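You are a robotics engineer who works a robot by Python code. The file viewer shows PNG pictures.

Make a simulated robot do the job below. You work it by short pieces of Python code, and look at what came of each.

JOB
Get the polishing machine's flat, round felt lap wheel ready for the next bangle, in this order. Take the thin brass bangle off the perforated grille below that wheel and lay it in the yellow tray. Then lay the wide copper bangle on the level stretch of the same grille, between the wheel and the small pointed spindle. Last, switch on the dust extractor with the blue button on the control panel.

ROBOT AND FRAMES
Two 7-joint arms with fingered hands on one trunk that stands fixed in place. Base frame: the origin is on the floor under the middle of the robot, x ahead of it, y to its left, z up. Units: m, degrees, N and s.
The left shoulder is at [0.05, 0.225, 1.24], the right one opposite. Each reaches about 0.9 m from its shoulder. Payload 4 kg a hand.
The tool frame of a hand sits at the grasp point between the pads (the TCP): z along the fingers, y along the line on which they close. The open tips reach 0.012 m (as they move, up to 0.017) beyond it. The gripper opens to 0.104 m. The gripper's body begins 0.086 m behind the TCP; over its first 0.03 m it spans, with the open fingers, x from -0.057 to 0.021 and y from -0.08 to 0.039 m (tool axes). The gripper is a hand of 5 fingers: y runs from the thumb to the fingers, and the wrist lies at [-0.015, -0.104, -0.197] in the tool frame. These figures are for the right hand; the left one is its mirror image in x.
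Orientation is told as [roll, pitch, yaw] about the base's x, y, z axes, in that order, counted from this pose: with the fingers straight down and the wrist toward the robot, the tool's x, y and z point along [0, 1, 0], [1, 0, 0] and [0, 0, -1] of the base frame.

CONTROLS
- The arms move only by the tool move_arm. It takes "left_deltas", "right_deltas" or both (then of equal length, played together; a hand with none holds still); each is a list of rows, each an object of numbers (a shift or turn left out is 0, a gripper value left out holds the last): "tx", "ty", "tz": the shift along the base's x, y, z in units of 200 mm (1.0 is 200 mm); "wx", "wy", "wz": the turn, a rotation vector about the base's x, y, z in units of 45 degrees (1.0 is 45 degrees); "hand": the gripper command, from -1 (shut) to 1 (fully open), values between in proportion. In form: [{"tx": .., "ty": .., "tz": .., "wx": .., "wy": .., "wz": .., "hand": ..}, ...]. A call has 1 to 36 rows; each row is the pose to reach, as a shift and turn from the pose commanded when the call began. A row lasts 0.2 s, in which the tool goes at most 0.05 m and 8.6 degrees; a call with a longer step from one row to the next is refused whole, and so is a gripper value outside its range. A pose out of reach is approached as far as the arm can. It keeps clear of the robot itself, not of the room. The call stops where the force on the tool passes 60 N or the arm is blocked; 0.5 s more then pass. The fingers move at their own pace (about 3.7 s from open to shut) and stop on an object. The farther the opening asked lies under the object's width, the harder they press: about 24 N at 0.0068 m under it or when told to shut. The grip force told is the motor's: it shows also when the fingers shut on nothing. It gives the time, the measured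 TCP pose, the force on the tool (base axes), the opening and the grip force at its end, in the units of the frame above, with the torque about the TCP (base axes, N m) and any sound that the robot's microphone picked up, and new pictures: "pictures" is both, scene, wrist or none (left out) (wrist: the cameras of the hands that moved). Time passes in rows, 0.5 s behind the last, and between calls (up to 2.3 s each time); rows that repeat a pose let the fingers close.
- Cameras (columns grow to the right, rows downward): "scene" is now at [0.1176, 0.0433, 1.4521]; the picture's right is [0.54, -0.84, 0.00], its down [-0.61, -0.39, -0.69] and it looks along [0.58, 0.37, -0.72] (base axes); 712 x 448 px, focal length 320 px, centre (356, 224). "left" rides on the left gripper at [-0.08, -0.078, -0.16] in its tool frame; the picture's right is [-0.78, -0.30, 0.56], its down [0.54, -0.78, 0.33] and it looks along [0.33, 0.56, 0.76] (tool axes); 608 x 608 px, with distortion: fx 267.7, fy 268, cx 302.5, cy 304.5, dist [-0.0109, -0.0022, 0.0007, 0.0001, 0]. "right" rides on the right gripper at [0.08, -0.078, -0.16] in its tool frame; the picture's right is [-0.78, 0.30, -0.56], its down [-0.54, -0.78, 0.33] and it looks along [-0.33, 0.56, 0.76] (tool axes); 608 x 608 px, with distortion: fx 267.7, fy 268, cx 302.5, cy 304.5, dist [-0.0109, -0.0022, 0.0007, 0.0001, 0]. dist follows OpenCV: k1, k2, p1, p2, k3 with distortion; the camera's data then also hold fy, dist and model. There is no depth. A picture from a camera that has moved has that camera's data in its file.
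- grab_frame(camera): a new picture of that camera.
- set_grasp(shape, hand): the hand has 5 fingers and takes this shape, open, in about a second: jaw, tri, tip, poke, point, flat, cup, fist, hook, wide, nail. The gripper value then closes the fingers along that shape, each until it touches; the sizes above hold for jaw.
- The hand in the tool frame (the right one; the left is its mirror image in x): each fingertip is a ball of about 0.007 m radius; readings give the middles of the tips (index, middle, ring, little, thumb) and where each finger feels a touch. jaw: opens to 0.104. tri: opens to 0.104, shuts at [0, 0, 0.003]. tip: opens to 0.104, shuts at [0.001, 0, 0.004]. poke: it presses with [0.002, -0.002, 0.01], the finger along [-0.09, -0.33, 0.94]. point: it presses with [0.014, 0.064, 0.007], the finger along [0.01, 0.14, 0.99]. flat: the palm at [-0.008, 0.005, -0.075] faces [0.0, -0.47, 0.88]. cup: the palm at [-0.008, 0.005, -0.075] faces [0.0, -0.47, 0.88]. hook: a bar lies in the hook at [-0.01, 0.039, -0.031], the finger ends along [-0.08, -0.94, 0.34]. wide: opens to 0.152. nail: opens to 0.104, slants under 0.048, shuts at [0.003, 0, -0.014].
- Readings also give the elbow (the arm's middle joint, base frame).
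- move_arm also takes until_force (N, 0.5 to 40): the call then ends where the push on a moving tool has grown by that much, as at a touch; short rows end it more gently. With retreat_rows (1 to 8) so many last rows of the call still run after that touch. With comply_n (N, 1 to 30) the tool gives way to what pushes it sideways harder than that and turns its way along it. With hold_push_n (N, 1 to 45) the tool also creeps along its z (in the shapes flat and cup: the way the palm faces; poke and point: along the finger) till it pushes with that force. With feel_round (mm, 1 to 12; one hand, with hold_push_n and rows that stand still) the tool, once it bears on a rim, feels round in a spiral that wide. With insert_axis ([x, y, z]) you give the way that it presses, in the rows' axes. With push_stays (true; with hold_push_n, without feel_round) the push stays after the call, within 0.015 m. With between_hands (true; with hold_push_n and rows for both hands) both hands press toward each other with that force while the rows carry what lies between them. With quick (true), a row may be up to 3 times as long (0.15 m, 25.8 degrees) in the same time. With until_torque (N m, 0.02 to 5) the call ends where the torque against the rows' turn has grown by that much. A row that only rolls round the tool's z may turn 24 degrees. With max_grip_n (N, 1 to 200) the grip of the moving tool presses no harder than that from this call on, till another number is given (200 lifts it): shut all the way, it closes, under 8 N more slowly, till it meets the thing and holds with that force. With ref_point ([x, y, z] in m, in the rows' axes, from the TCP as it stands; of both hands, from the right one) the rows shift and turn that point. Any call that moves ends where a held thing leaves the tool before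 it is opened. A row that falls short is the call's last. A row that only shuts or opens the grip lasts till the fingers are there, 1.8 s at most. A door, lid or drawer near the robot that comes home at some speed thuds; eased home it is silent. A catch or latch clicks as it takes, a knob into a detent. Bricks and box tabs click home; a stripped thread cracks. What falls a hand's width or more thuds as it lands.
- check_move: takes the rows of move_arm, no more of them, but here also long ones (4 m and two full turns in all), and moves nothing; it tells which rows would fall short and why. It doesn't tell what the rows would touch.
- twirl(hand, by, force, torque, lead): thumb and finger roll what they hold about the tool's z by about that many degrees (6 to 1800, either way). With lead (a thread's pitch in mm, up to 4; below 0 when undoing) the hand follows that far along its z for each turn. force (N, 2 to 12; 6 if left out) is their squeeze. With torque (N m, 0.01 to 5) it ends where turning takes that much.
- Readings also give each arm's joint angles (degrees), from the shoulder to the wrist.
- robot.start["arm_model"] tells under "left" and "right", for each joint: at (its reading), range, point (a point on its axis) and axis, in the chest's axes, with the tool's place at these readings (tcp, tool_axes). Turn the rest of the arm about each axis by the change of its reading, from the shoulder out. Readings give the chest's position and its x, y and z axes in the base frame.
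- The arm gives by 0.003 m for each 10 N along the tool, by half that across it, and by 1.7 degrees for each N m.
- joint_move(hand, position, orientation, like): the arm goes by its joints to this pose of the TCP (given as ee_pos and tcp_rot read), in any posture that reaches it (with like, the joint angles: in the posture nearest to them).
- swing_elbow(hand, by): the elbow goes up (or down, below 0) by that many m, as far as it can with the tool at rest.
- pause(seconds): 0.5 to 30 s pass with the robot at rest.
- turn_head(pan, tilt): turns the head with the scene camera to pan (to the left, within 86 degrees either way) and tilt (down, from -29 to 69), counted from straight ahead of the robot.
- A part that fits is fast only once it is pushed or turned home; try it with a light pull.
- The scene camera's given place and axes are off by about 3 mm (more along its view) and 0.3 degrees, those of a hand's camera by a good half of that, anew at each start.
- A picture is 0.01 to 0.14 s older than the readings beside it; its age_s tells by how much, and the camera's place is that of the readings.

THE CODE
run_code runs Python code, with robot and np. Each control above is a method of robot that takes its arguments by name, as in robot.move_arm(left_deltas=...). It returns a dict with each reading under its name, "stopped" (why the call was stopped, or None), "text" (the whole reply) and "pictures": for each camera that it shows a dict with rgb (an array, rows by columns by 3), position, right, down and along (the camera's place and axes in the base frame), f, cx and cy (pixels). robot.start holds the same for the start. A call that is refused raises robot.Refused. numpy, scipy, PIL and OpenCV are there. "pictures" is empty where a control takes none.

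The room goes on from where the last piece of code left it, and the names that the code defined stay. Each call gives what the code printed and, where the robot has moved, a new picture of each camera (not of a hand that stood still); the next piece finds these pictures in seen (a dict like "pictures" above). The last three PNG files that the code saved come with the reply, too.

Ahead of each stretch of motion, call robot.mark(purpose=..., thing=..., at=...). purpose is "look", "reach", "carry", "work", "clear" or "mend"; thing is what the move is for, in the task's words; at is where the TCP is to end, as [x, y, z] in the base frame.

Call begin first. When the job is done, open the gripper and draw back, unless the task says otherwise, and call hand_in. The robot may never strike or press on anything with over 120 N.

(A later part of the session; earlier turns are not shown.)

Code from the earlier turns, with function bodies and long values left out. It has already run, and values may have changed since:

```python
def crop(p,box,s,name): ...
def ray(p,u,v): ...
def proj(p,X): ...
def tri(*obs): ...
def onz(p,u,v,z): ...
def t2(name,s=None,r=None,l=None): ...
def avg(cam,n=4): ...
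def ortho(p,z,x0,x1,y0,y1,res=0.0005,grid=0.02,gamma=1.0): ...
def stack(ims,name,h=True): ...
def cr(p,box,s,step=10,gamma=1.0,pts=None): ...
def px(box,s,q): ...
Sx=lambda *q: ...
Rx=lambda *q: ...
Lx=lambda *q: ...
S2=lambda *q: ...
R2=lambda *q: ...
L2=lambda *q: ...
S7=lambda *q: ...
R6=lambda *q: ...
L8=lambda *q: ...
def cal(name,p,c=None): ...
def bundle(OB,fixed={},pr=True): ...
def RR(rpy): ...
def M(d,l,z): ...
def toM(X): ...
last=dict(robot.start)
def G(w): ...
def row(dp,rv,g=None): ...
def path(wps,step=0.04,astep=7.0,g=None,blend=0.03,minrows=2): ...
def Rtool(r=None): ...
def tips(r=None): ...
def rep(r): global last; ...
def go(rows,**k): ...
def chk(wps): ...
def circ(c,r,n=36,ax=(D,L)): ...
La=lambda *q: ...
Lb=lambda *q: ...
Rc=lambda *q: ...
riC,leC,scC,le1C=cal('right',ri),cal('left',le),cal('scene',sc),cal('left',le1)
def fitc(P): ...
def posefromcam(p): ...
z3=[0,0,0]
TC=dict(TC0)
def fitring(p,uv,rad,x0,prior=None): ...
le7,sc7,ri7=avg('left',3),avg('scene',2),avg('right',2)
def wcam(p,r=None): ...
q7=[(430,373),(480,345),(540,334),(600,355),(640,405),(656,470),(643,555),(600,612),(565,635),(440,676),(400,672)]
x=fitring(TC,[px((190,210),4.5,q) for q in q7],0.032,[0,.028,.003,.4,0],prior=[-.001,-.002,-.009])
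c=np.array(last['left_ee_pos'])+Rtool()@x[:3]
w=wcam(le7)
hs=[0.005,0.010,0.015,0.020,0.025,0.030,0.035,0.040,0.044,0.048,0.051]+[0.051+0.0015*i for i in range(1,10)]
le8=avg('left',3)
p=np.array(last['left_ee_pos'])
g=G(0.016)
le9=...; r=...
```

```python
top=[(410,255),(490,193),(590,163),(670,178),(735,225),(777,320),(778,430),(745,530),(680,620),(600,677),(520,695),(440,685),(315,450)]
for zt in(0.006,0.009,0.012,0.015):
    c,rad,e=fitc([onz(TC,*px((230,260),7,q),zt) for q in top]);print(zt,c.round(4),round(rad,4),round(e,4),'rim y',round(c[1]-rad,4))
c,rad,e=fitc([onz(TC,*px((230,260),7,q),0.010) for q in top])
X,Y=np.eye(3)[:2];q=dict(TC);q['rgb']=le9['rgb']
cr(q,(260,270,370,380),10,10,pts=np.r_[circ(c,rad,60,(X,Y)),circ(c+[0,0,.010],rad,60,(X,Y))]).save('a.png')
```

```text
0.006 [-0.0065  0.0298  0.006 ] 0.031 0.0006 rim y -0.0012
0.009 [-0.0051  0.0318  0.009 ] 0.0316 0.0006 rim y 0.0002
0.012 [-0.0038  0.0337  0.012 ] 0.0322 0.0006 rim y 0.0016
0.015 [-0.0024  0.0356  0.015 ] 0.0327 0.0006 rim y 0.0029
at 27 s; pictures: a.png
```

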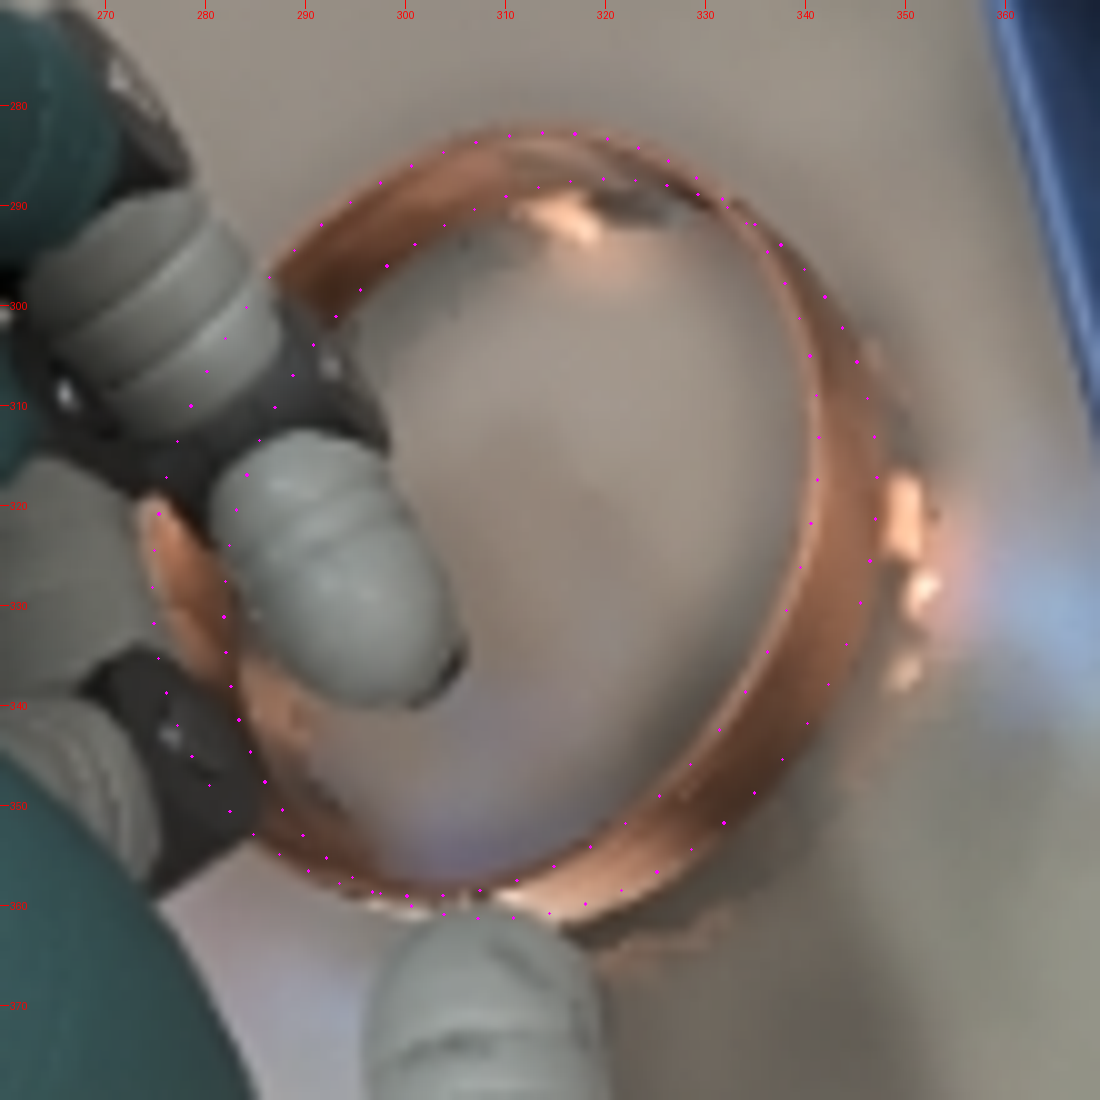

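```python
hs=[0.005,0.010,0.015,0.019,0.022]+[0.022+0.0015*i for i in range(1,9)]
r=go([row([0,0,-h],z3) for h in hs],until_force=3)
cr(avg('left',1),(230,260,390,420),5,10).save('a.png')
if r['left_ee_pos'][2]<0.812:
    r=go([row(z3,z3,-1)]*3,hold_push_n=2,max_grip_n=12)
    le10=avg('left',3);cr(le10,(230,260,390,420),7,10).save('b.png')
```

```text
clock: 30.5
left_ee_pos: [0.5127, 0.4642, 0.805]
left_tcp_rot: [0.1, 0.4, 22.5]
left_wrist_force: [-0.2, -0.3, 1.3]
left_moment: [-0.03, 0.0, 0.01]
left_opening: 0.0168
left_grip_force: 0.0
left_shape: nail
left_fingertips: [[-0.0031, 0.0168, -0.0131], [0.009, -0.004, -0.0474], [0.0248, -0.0074, -0.0543], [0.0365, -0.0086, -0.0626], [-0.0018, -0.0153, -0.0152]]
left_touch: [[-0.0061, 0.0163, -0.0065], -, -, -, -]
left_joint angles: [27.4, 69.6, -52.7, 96.8, 32.5, -48.8, 65.5]
left_elbow: [0.1251, 0.5469, 1.123]
left joints allow a turn about the tool's z of: [30.0, -150.0]
stopped in row 13 (left hand): the force on the tool changed by as much as was asked; the commanded pose now lies on the row's line, as far along as the tool got
stopped stopped in row 13 (left hand): the force on the tool changed by as much as was asked; the commanded pose now lies on the row's line, as far along as the tool got
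clock: 32.2
left_ee_pos: [0.5119, 0.4626, 0.8054]
left_tcp_rot: [0.1, 0.4, 22.5]
left_wrist_force: [0.0, 0.3, -0.3]
left_mean force: [0.21, 0.32, 1.63]
left_moment: [0.04, -0.01, 0.04]
left_opening: 0.0
left_grip_force: 12.1
left_shape: nail
left_fingertips: [[-0.0092, 0.0035, -0.0135], [0.0084, -0.0041, -0.0524], [0.0252, -0.0076, -0.0601], [0.036, -0.0083, -0.0656], [-0.0002, -0.008, -0.0157]]
left_touch: [[-0.0069, -0.0017, -0.0097], -, -, -, [-0.0064, -0.003, -0.0097]]
left_joint angles: [27.3, 69.6, -52.7, 97.0, 32.4, -48.9, 65.7]
left_elbow: [0.1231, 0.5487, 1.1242]
left joints allow a turn about the tool's z of: [30.0, -150.0]
stopped None
at 32 s; pictures: scene, left, a.png, b.png
```

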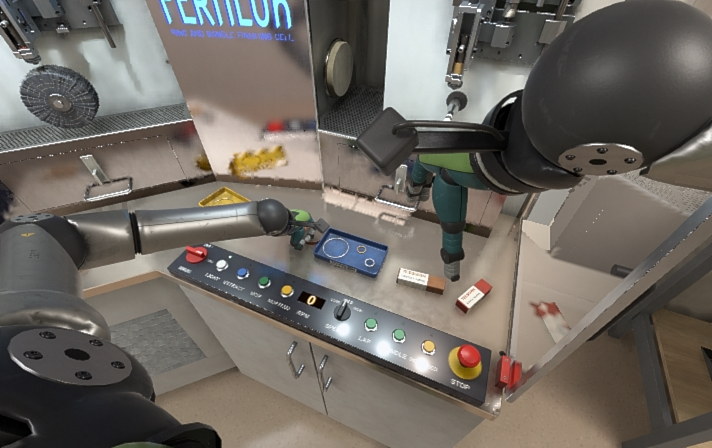

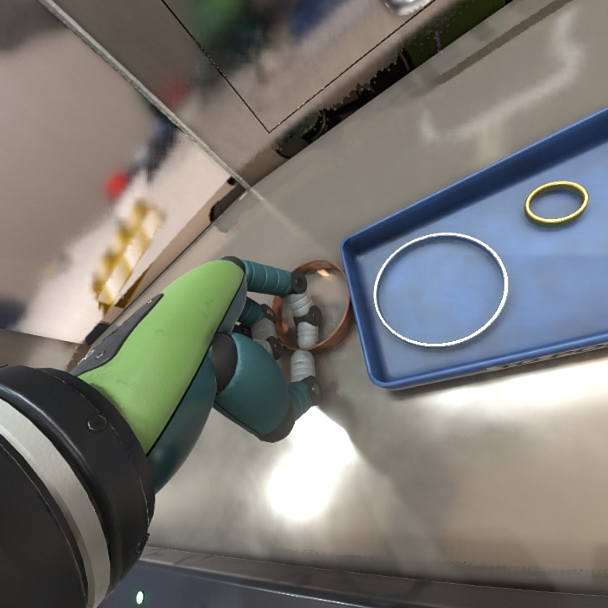

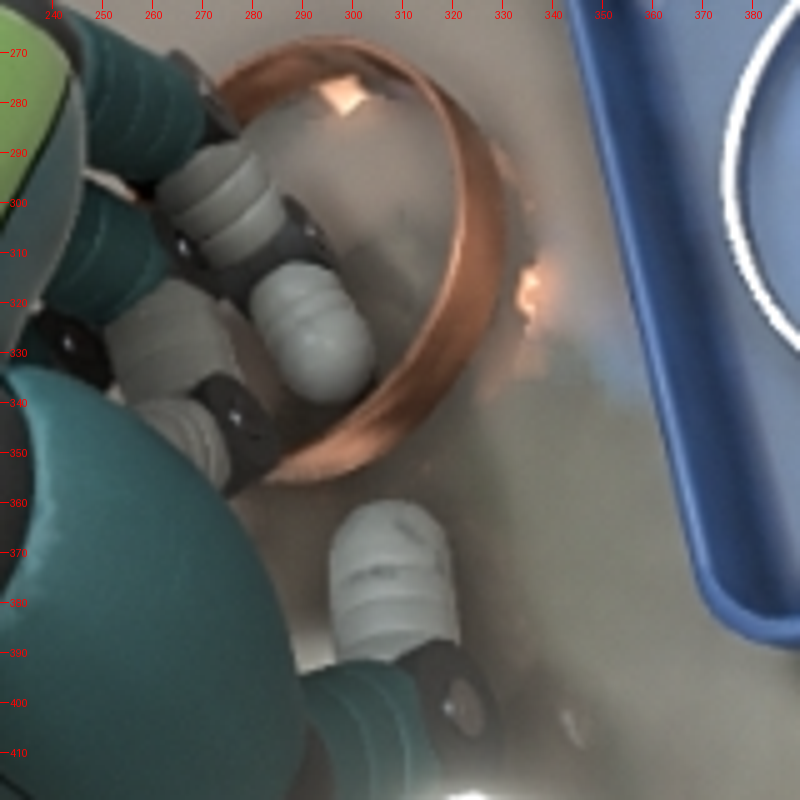

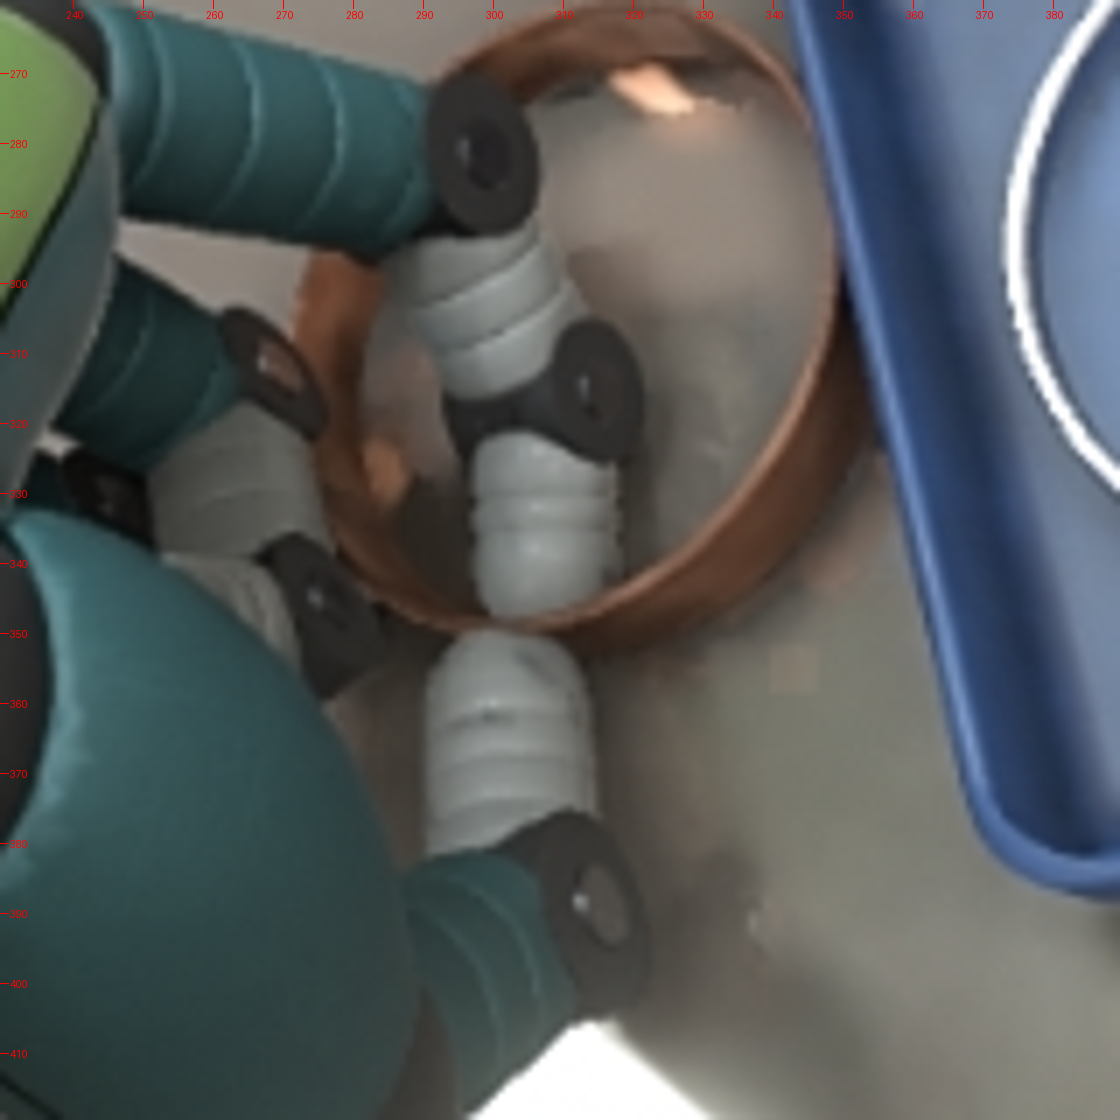

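```python
r=go([row(z3,z3,-1)]*2,max_grip_n=6)
le11=avg('left',3);cr(le11,(230,240,390,400),7,10).save('b.png')
```

```text
clock: 33.1
left_ee_pos: [0.5122, 0.4635, 0.8072]
left_tcp_rot: [0.1, 0.3, 22.5]
left_wrist_force: [0.3, -0.4, 1.4]
left_mean force: [0.2, -0.28, 0.91]
left_moment: [0.0, -0.02, -0.03]
left_opening: 0.0
left_grip_force: 5.7
left_shape: nail
left_fingertips: [[-0.004, 0.0042, -0.0125], [0.008, -0.0028, -0.0584], [0.0251, -0.0051, -0.0658], [0.0373, -0.0059, -0.0702], [-0.0025, -0.0087, -0.0149]]
left_touch: [[-0.0016, -0.0011, -0.0088], -, -, -, [-0.0031, -0.0032, -0.0152]]
left_joint angles: [27.3, 69.7, -52.6, 97.0, 32.4, -48.8, 65.7]
left_elbow: [0.1231, 0.5487, 1.1242]
left joints allow a turn about the tool's z of: [30.0, -150.0]
stopped None
at 33 s; pictures: scene, b.png
```

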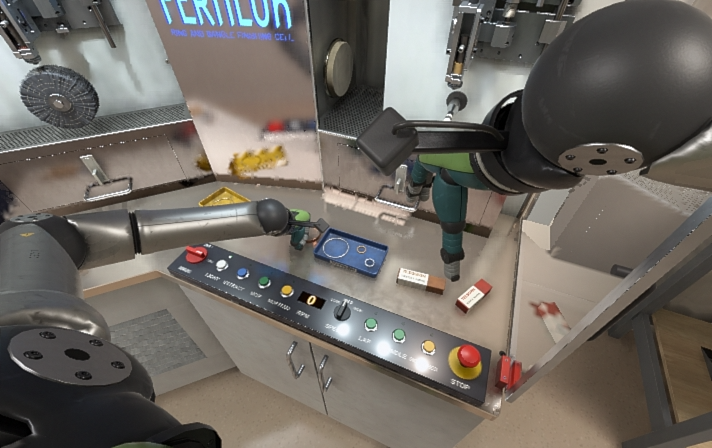

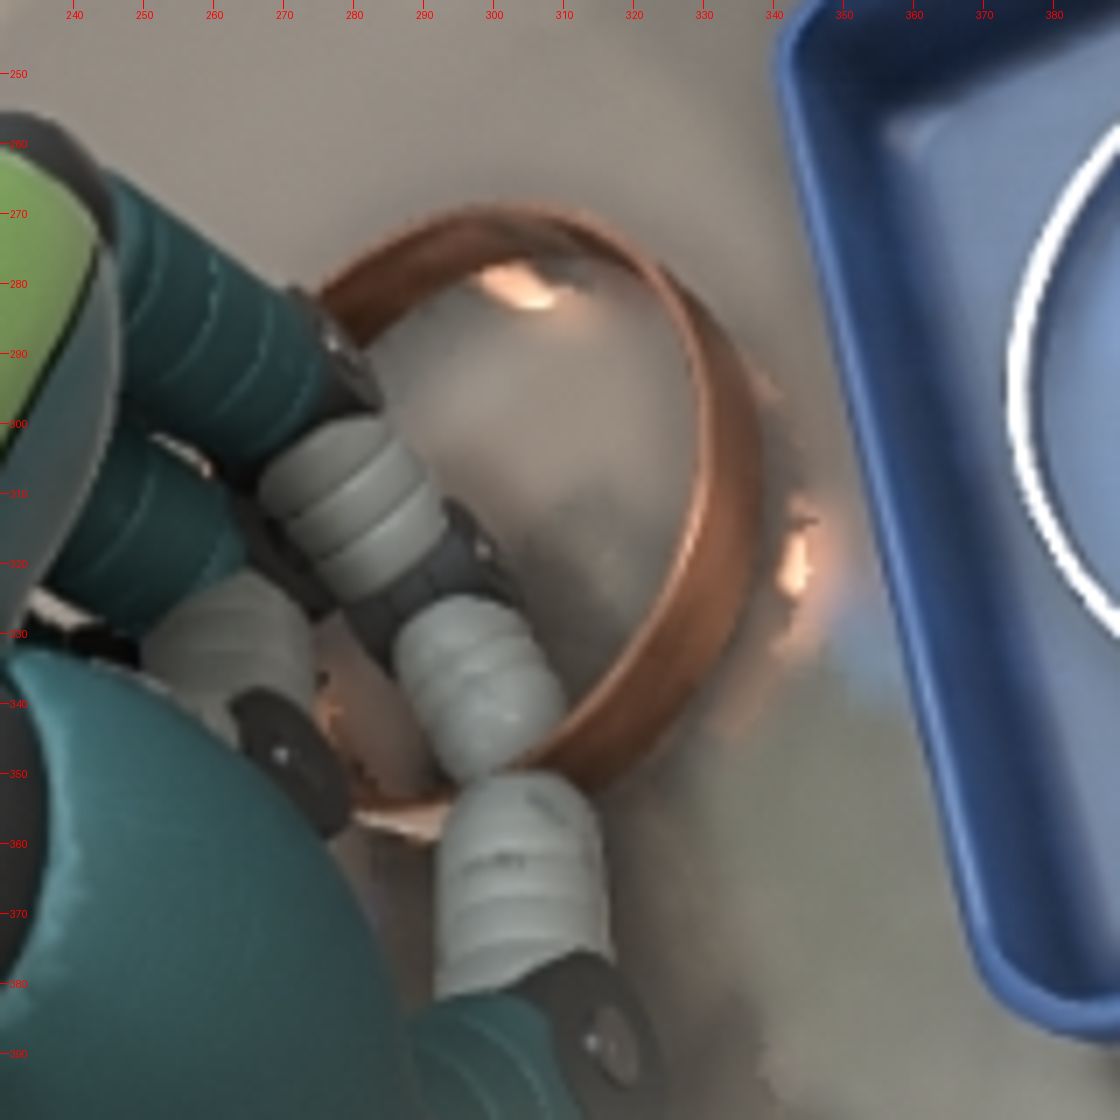

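```python
robot.mark(purpose='carry',thing='wide copper bangle to the level stretch of the grille',at=M(.812,.235,1.016).tolist())
r=go([row([0,0,h],z3) for h in(0.004,0.011,0.019,0.027,0.035,0.043,0.051,0.058)])
le12,ri12=avg('left',3),avg('right',2);cr(le12,(230,240,390,400),7,10).save('a.png');cr(ri12,(160,150,280,270),7,10).save('b.png')
```

```text
clock: 35.1
left_ee_pos: [0.5118, 0.4636, 0.864]
left_tcp_rot: [0.1, 0.5, 22.5]
left_wrist_force: [0.1, 0.1, -0.2]
left_moment: [0.0, 0.0, 0.04]
left_opening: 0.0
left_grip_force: 5.9
left_shape: nail
left_fingertips: [[-0.004, 0.0042, -0.0125], [0.0079, -0.0025, -0.0592], [0.0243, -0.0052, -0.0659], [0.037, -0.0045, -0.0698], [-0.0025, -0.0087, -0.0149]]
left_touch: [[-0.0019, -0.0005, -0.0118], -, -, -, [-0.0008, -0.0028, -0.0116]]
left_joint angles: [30.2, 74.3, -50.1, 102.9, 38.7, -54.0, 62.9]
left_elbow: [0.1174, 0.5592, 1.1539]
left joints allow a turn about the tool's z of: [190.0, -140.0]
stopped None
at 35 s; pictures: scene, left, a.png, b.png
```

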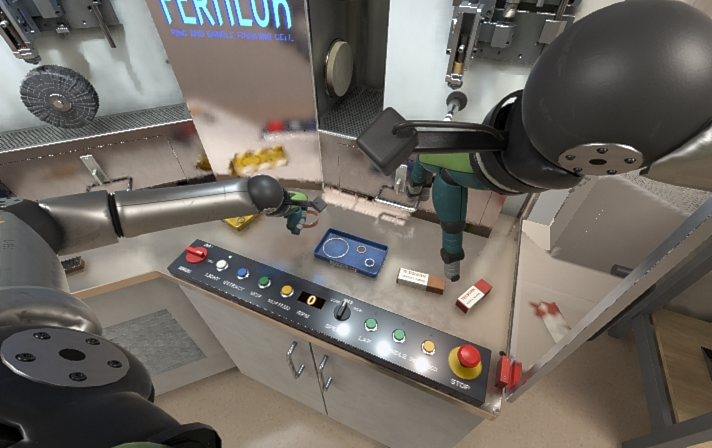

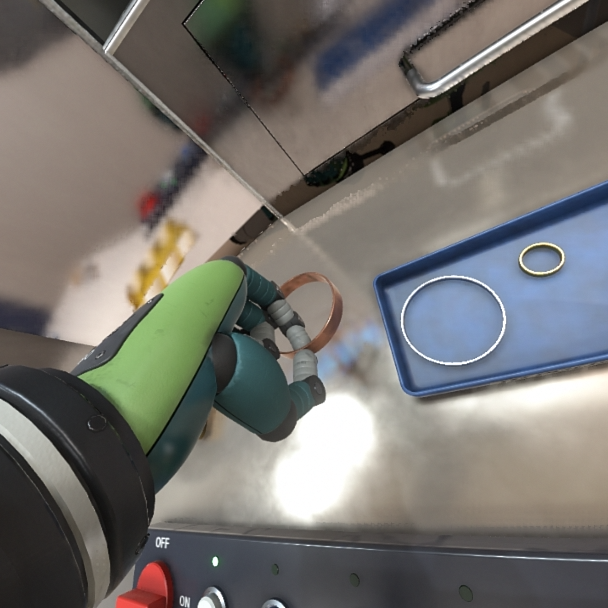

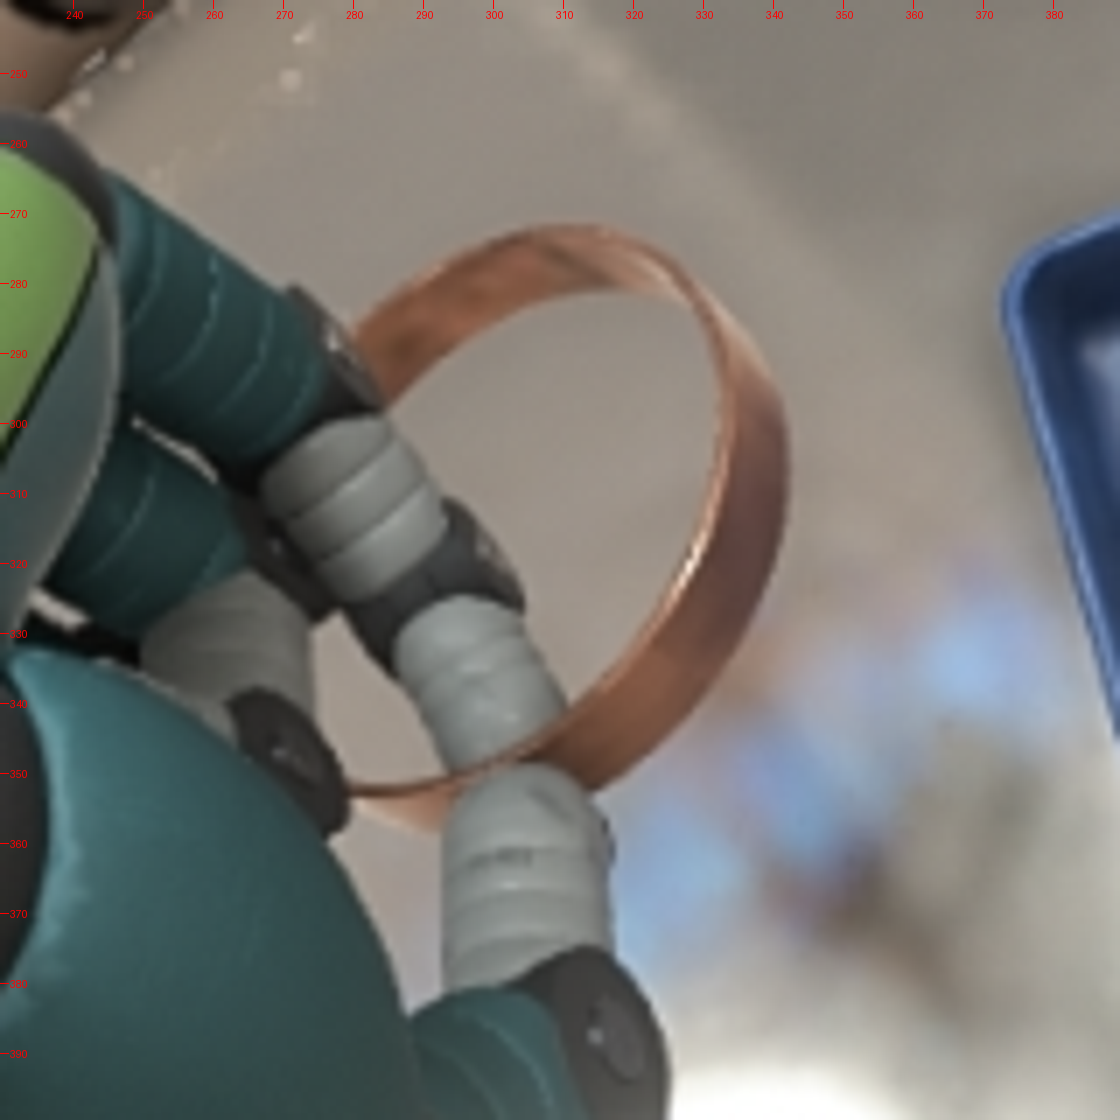

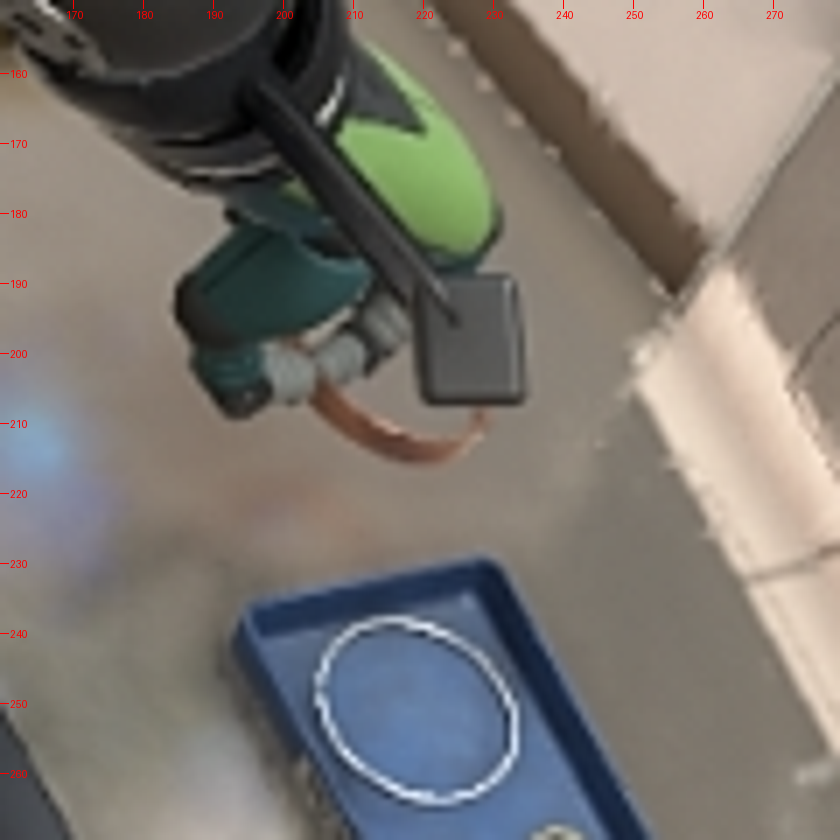

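```python
q12=[(365,330),(440,272),(540,232),(630,238),(695,290),(727,390),(708,510),(660,620),(580,710),(480,772),(380,790)]
x=fitring(TC,[px((230,240),7,q) for q in q12],0.0318,[0,.028,-.01,.2,0],prior=[-.002,-.001,-.017])
rows=path([(M(.665,.27,1.08),[0,0,17]),(M(.8135,.238,1.052),[0,0,15])],step=0.026,blend=0.05)
print(len(rows))
r=go(rows)
le13,ri13=avg('left',3),avg('right',2);cr(le13,(200,200,440,440),5,10,gamma=.8).save('a.png');cr(ri13,(280,80,520,320),5,20).save('b.png')
print(toM(r['left_ee_pos']))
```

```text
c [-0.0102  0.0291 -0.0126] tilt [ 8.5 -0.6] lowest [-0.0085  0.0605 -0.0079] res 0.6
18
clock: 39.2
left_ee_pos: [0.7636, 0.3682, 1.0521]
left_tcp_rot: [-0.1, -0.4, 14.9]
left_wrist_force: [0.1, 0.2, -0.9]
left_moment: [0.02, -0.01, -0.03]
left_opening: 0.0
left_grip_force: 5.9
left_shape: nail
left_fingertips: [[-0.0044, 0.0024, -0.0144], [0.0079, -0.0025, -0.0592], [0.0243, -0.0052, -0.0659], [0.0367, -0.0049, -0.0705], [-0.0025, -0.0087, -0.0149]]
left_touch: [[-0.0031, -0.0009, -0.0152], -, -, -, [-0.0043, -0.0034, -0.0129]]
left_joint angles: [73.6, 34.0, -50.2, 55.6, 43.5, -72.5, 27.9]
left_elbow: [0.3377, 0.4093, 1.1677]
left joints allow a turn about the tool's z of: [50.0, -60.0]
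stopped None
[0.8135 0.2385 1.0521]
at 39 s; pictures: scene, left, a.png, b.png
```

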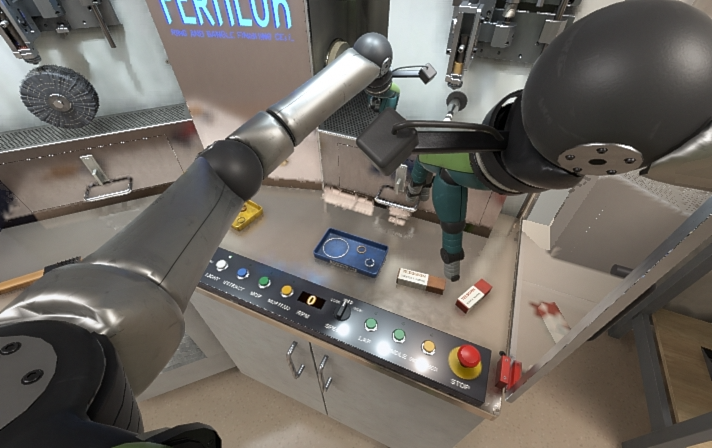

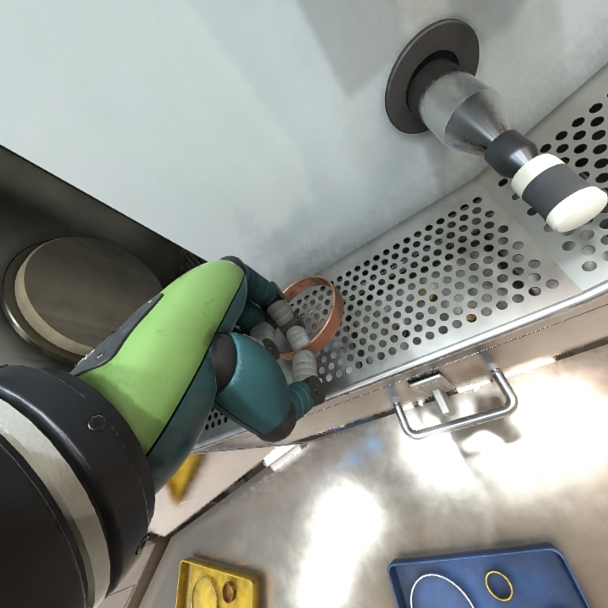

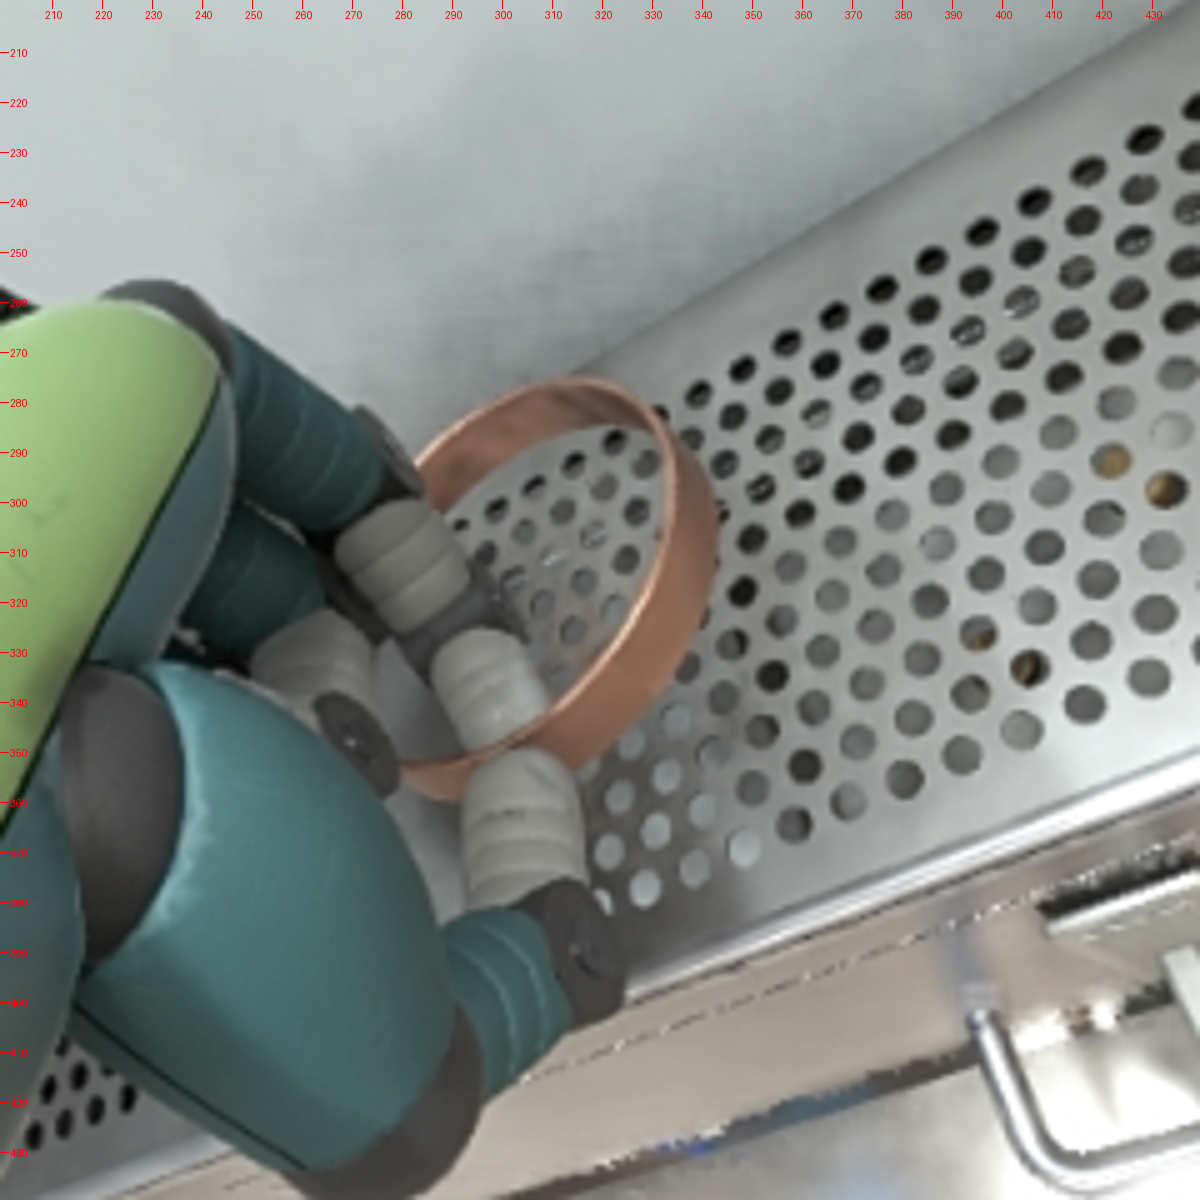

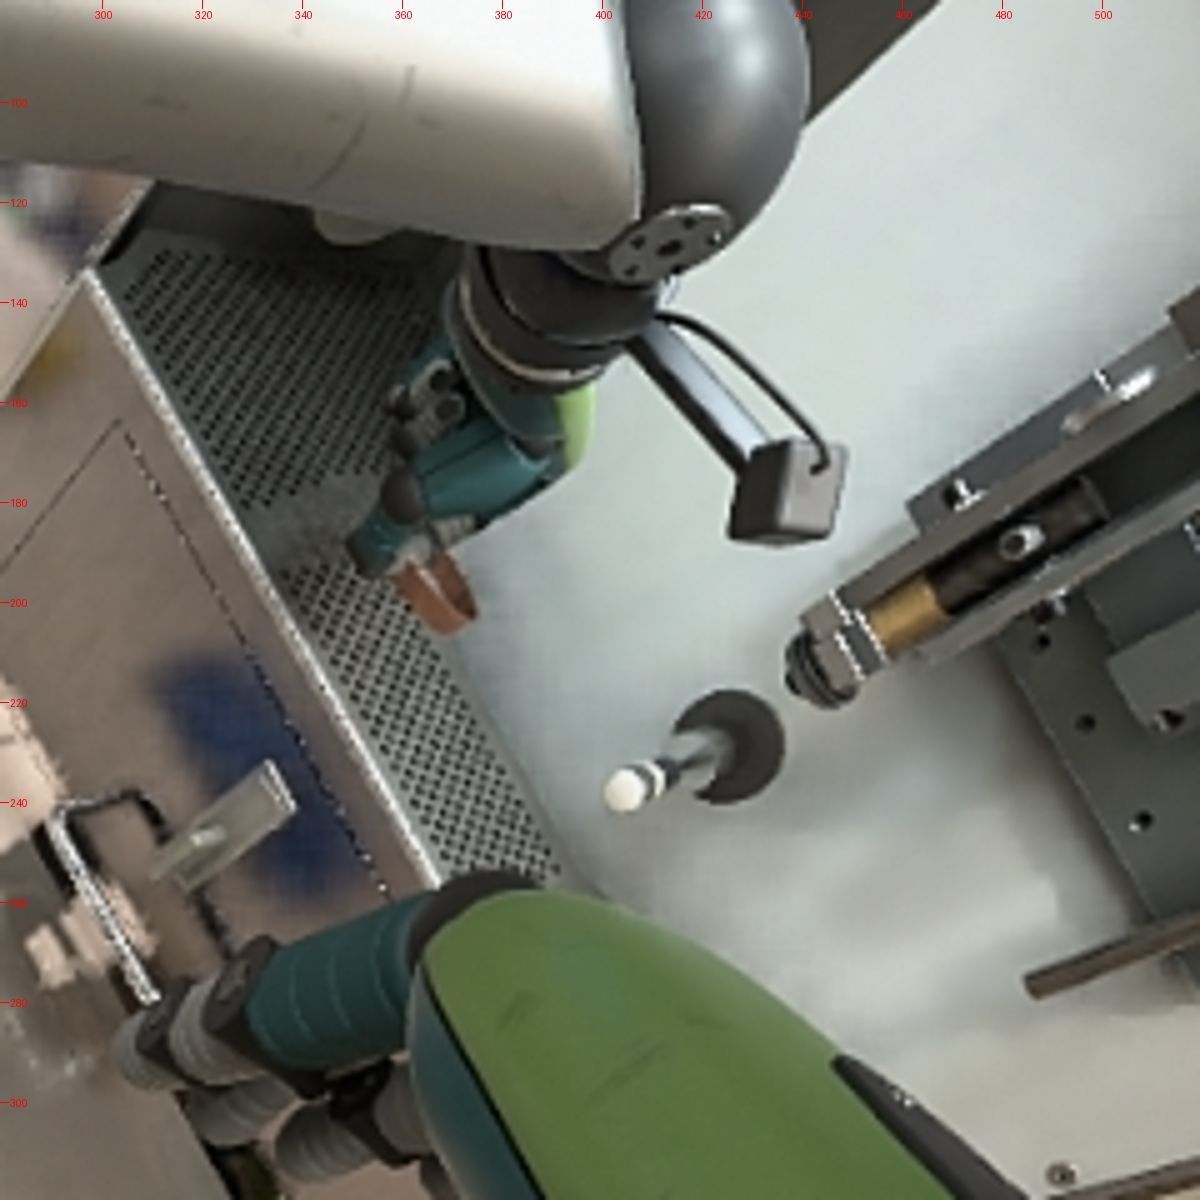

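```python
hs=[0.005,0.010,0.015,0.019,0.023,0.027,0.030,0.032]+[0.032+0.0015*i for i in range(1,9)]
r=go([row([0,0,-h],z3) for h in hs],until_force=3)
le14,ri14=avg('left',3),avg('right',2);cr(le14,(200,200,440,440),5,10,gamma=.8).save('a.png');cr(ri14,(310,150,420,260),8,10).save('b.png')
print(toM(r['left_ee_pos']))
```

```text
clock: 42.2
left_ee_pos: [0.7633, 0.3673, 1.0145]
left_tcp_rot: [-0.1, -0.6, 15.0]
left_wrist_force: [-0.2, 0.7, 1.4]
left_moment: [0.01, -0.07, -0.03]
left_opening: 0.0
left_grip_force: 6.8
left_shape: nail
left_fingertips: [[-0.004, 0.0041, -0.0136], [0.0079, -0.0025, -0.0592], [0.0243, -0.0052, -0.0659], [0.0367, -0.0049, -0.0705], [-0.0023, -0.0086, -0.0147]]
left_touch: [[-0.0009, -0.0015, -0.01], -, -, -, [-0.003, -0.0047, -0.0135]]
left_joint angles: [70.1, 33.8, -50.1, 55.2, 42.4, -68.9, 28.7]
left_elbow: [0.3374, 0.4075, 1.1509]
left joints allow a turn about the tool's z of: [50.0, -60.0]
stopped in row 13 (left hand): the force on the tool changed by as much as was asked; the commanded pose now lies on the row's line, as far along as the tool got
stopped stopped in row 13 (left hand): the force on the tool changed by as much as was asked; the commanded pose now lies on the row's line, as far along as the tool got
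[0.813  0.2377 1.0145]
at 42 s; pictures: scene, left, a.png, b.png
```

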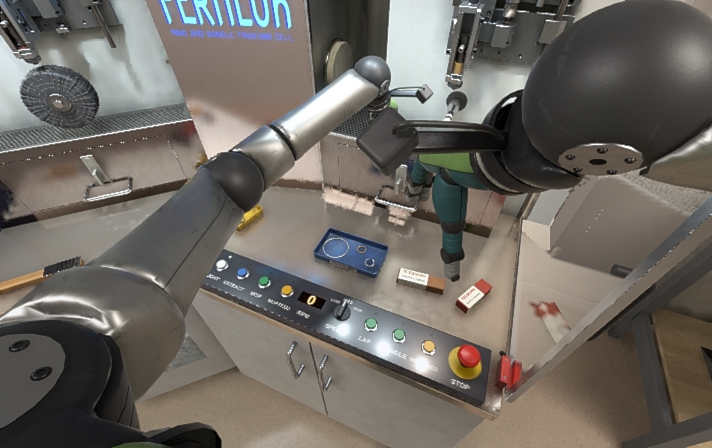

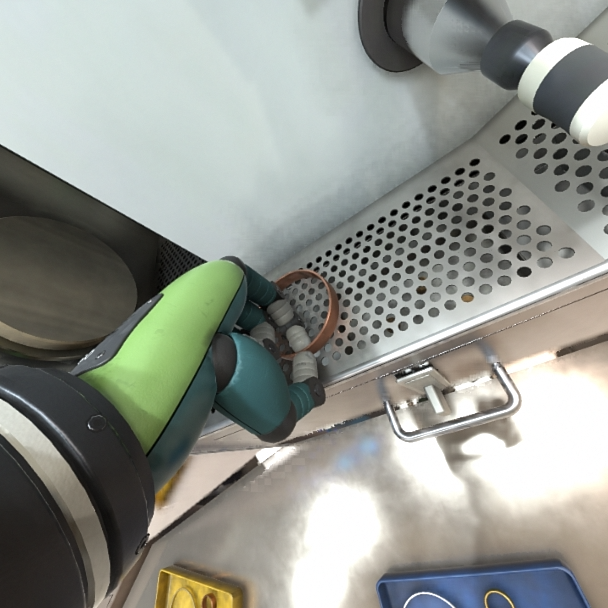

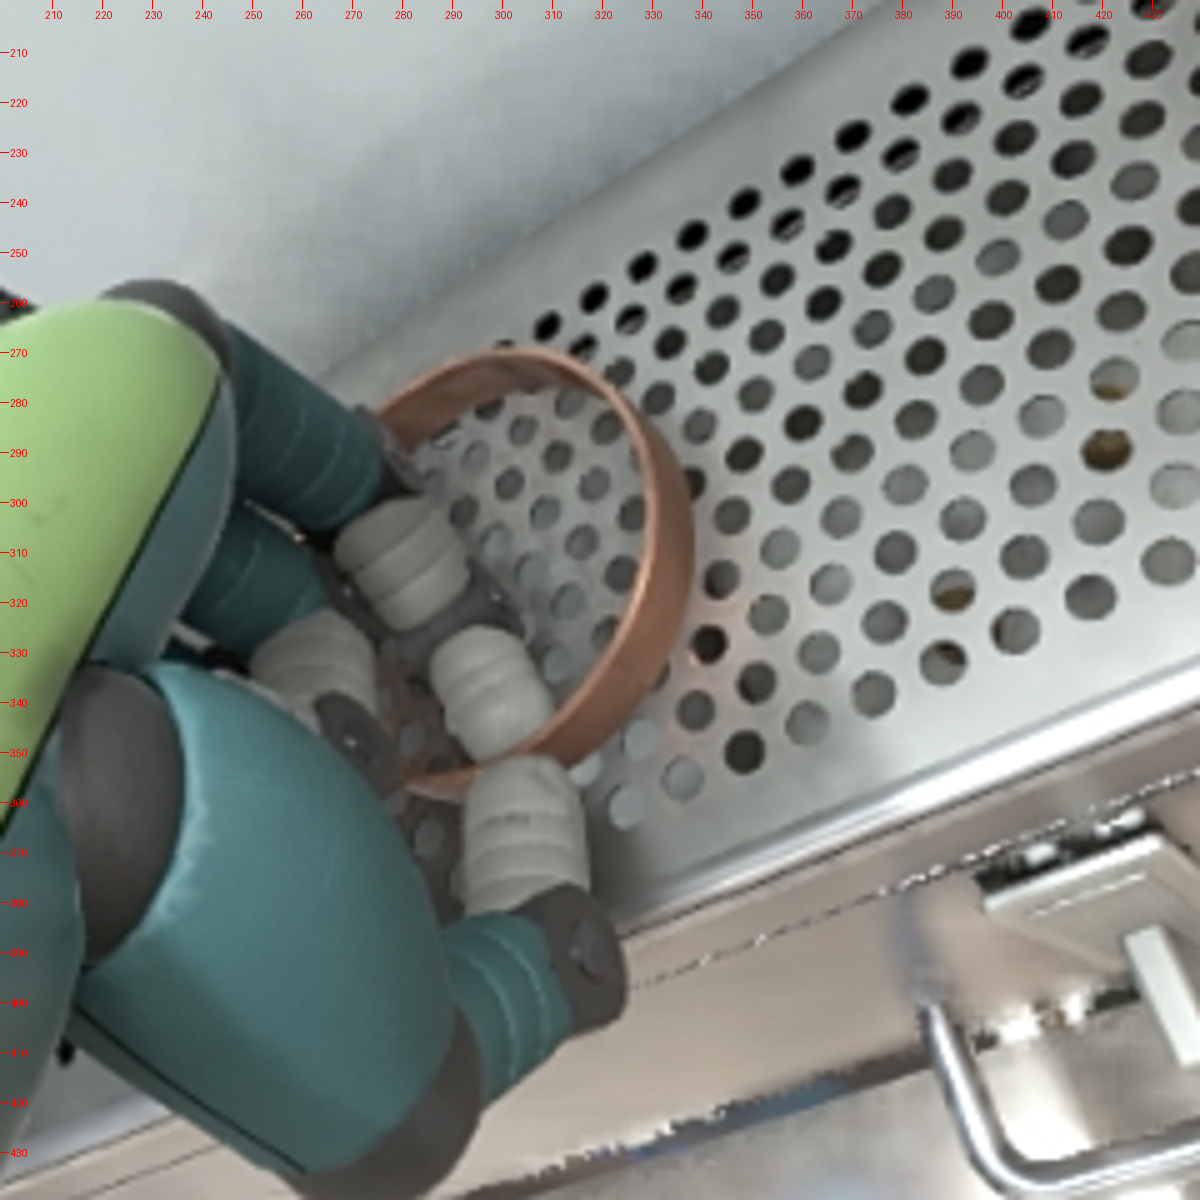

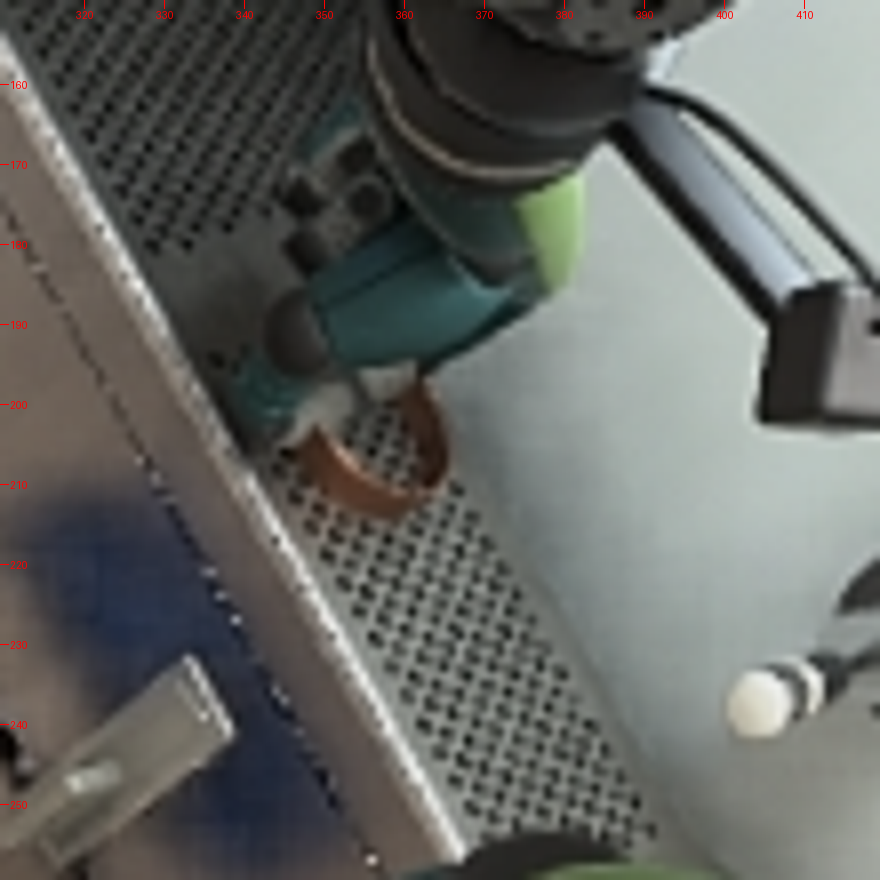

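```python
p=np.array(last['left_ee_pos']);g=G(0.016)
back=np.array([-0.975,0.22,0])
robot.mark(purpose='clear',thing='wide copper bangle',at=(p+0.11*back+[0,0,0.048]).tolist())
rows=[row([0,0,h],z3,g) for h in(0.0005,0.001,0.001,0.0015,0.005,0.016,0.031)]+[row(b*back+[0,0,h],z3,g) for b,h in((0.008,0.044),(0.03,0.05),(0.062,0.05),(0.093,0.049),(0.11,0.048))]
r=go(rows)
le15,ri15=avg('left',3),avg('right',2);cr(le15,(200,130,460,390),4,20,gamma=.8).save('a.png');cr(ri15,(290,100,450,260),6,10).save('b.png')
```

```text
clock: 45.9
left_ee_pos: [0.6574, 0.3907, 1.0629]
left_tcp_rot: [-0.1, -0.6, 15.0]
left_wrist_force: [-0.3, -0.6, -0.9]
left_moment: [0.03, 0.02, 0.01]
left_opening: 0.0157
left_grip_force: 0.0
left_shape: nail
left_fingertips: [[-0.003, 0.0149, -0.0136], [0.0081, -0.0044, -0.0459], [0.0258, -0.0072, -0.0555], [0.0359, -0.0073, -0.0617], [-0.0012, -0.0157, -0.015]]
left_joint angles: [63.0, 51.6, -45.5, 86.1, 47.8, -80.7, 37.3]
left_elbow: [0.2598, 0.4902, 1.1488]
left joints allow a turn about the tool's z of: [100.0, -120.0]
stopped None
at 46 s; pictures: scene, left, a.png, b.png
```

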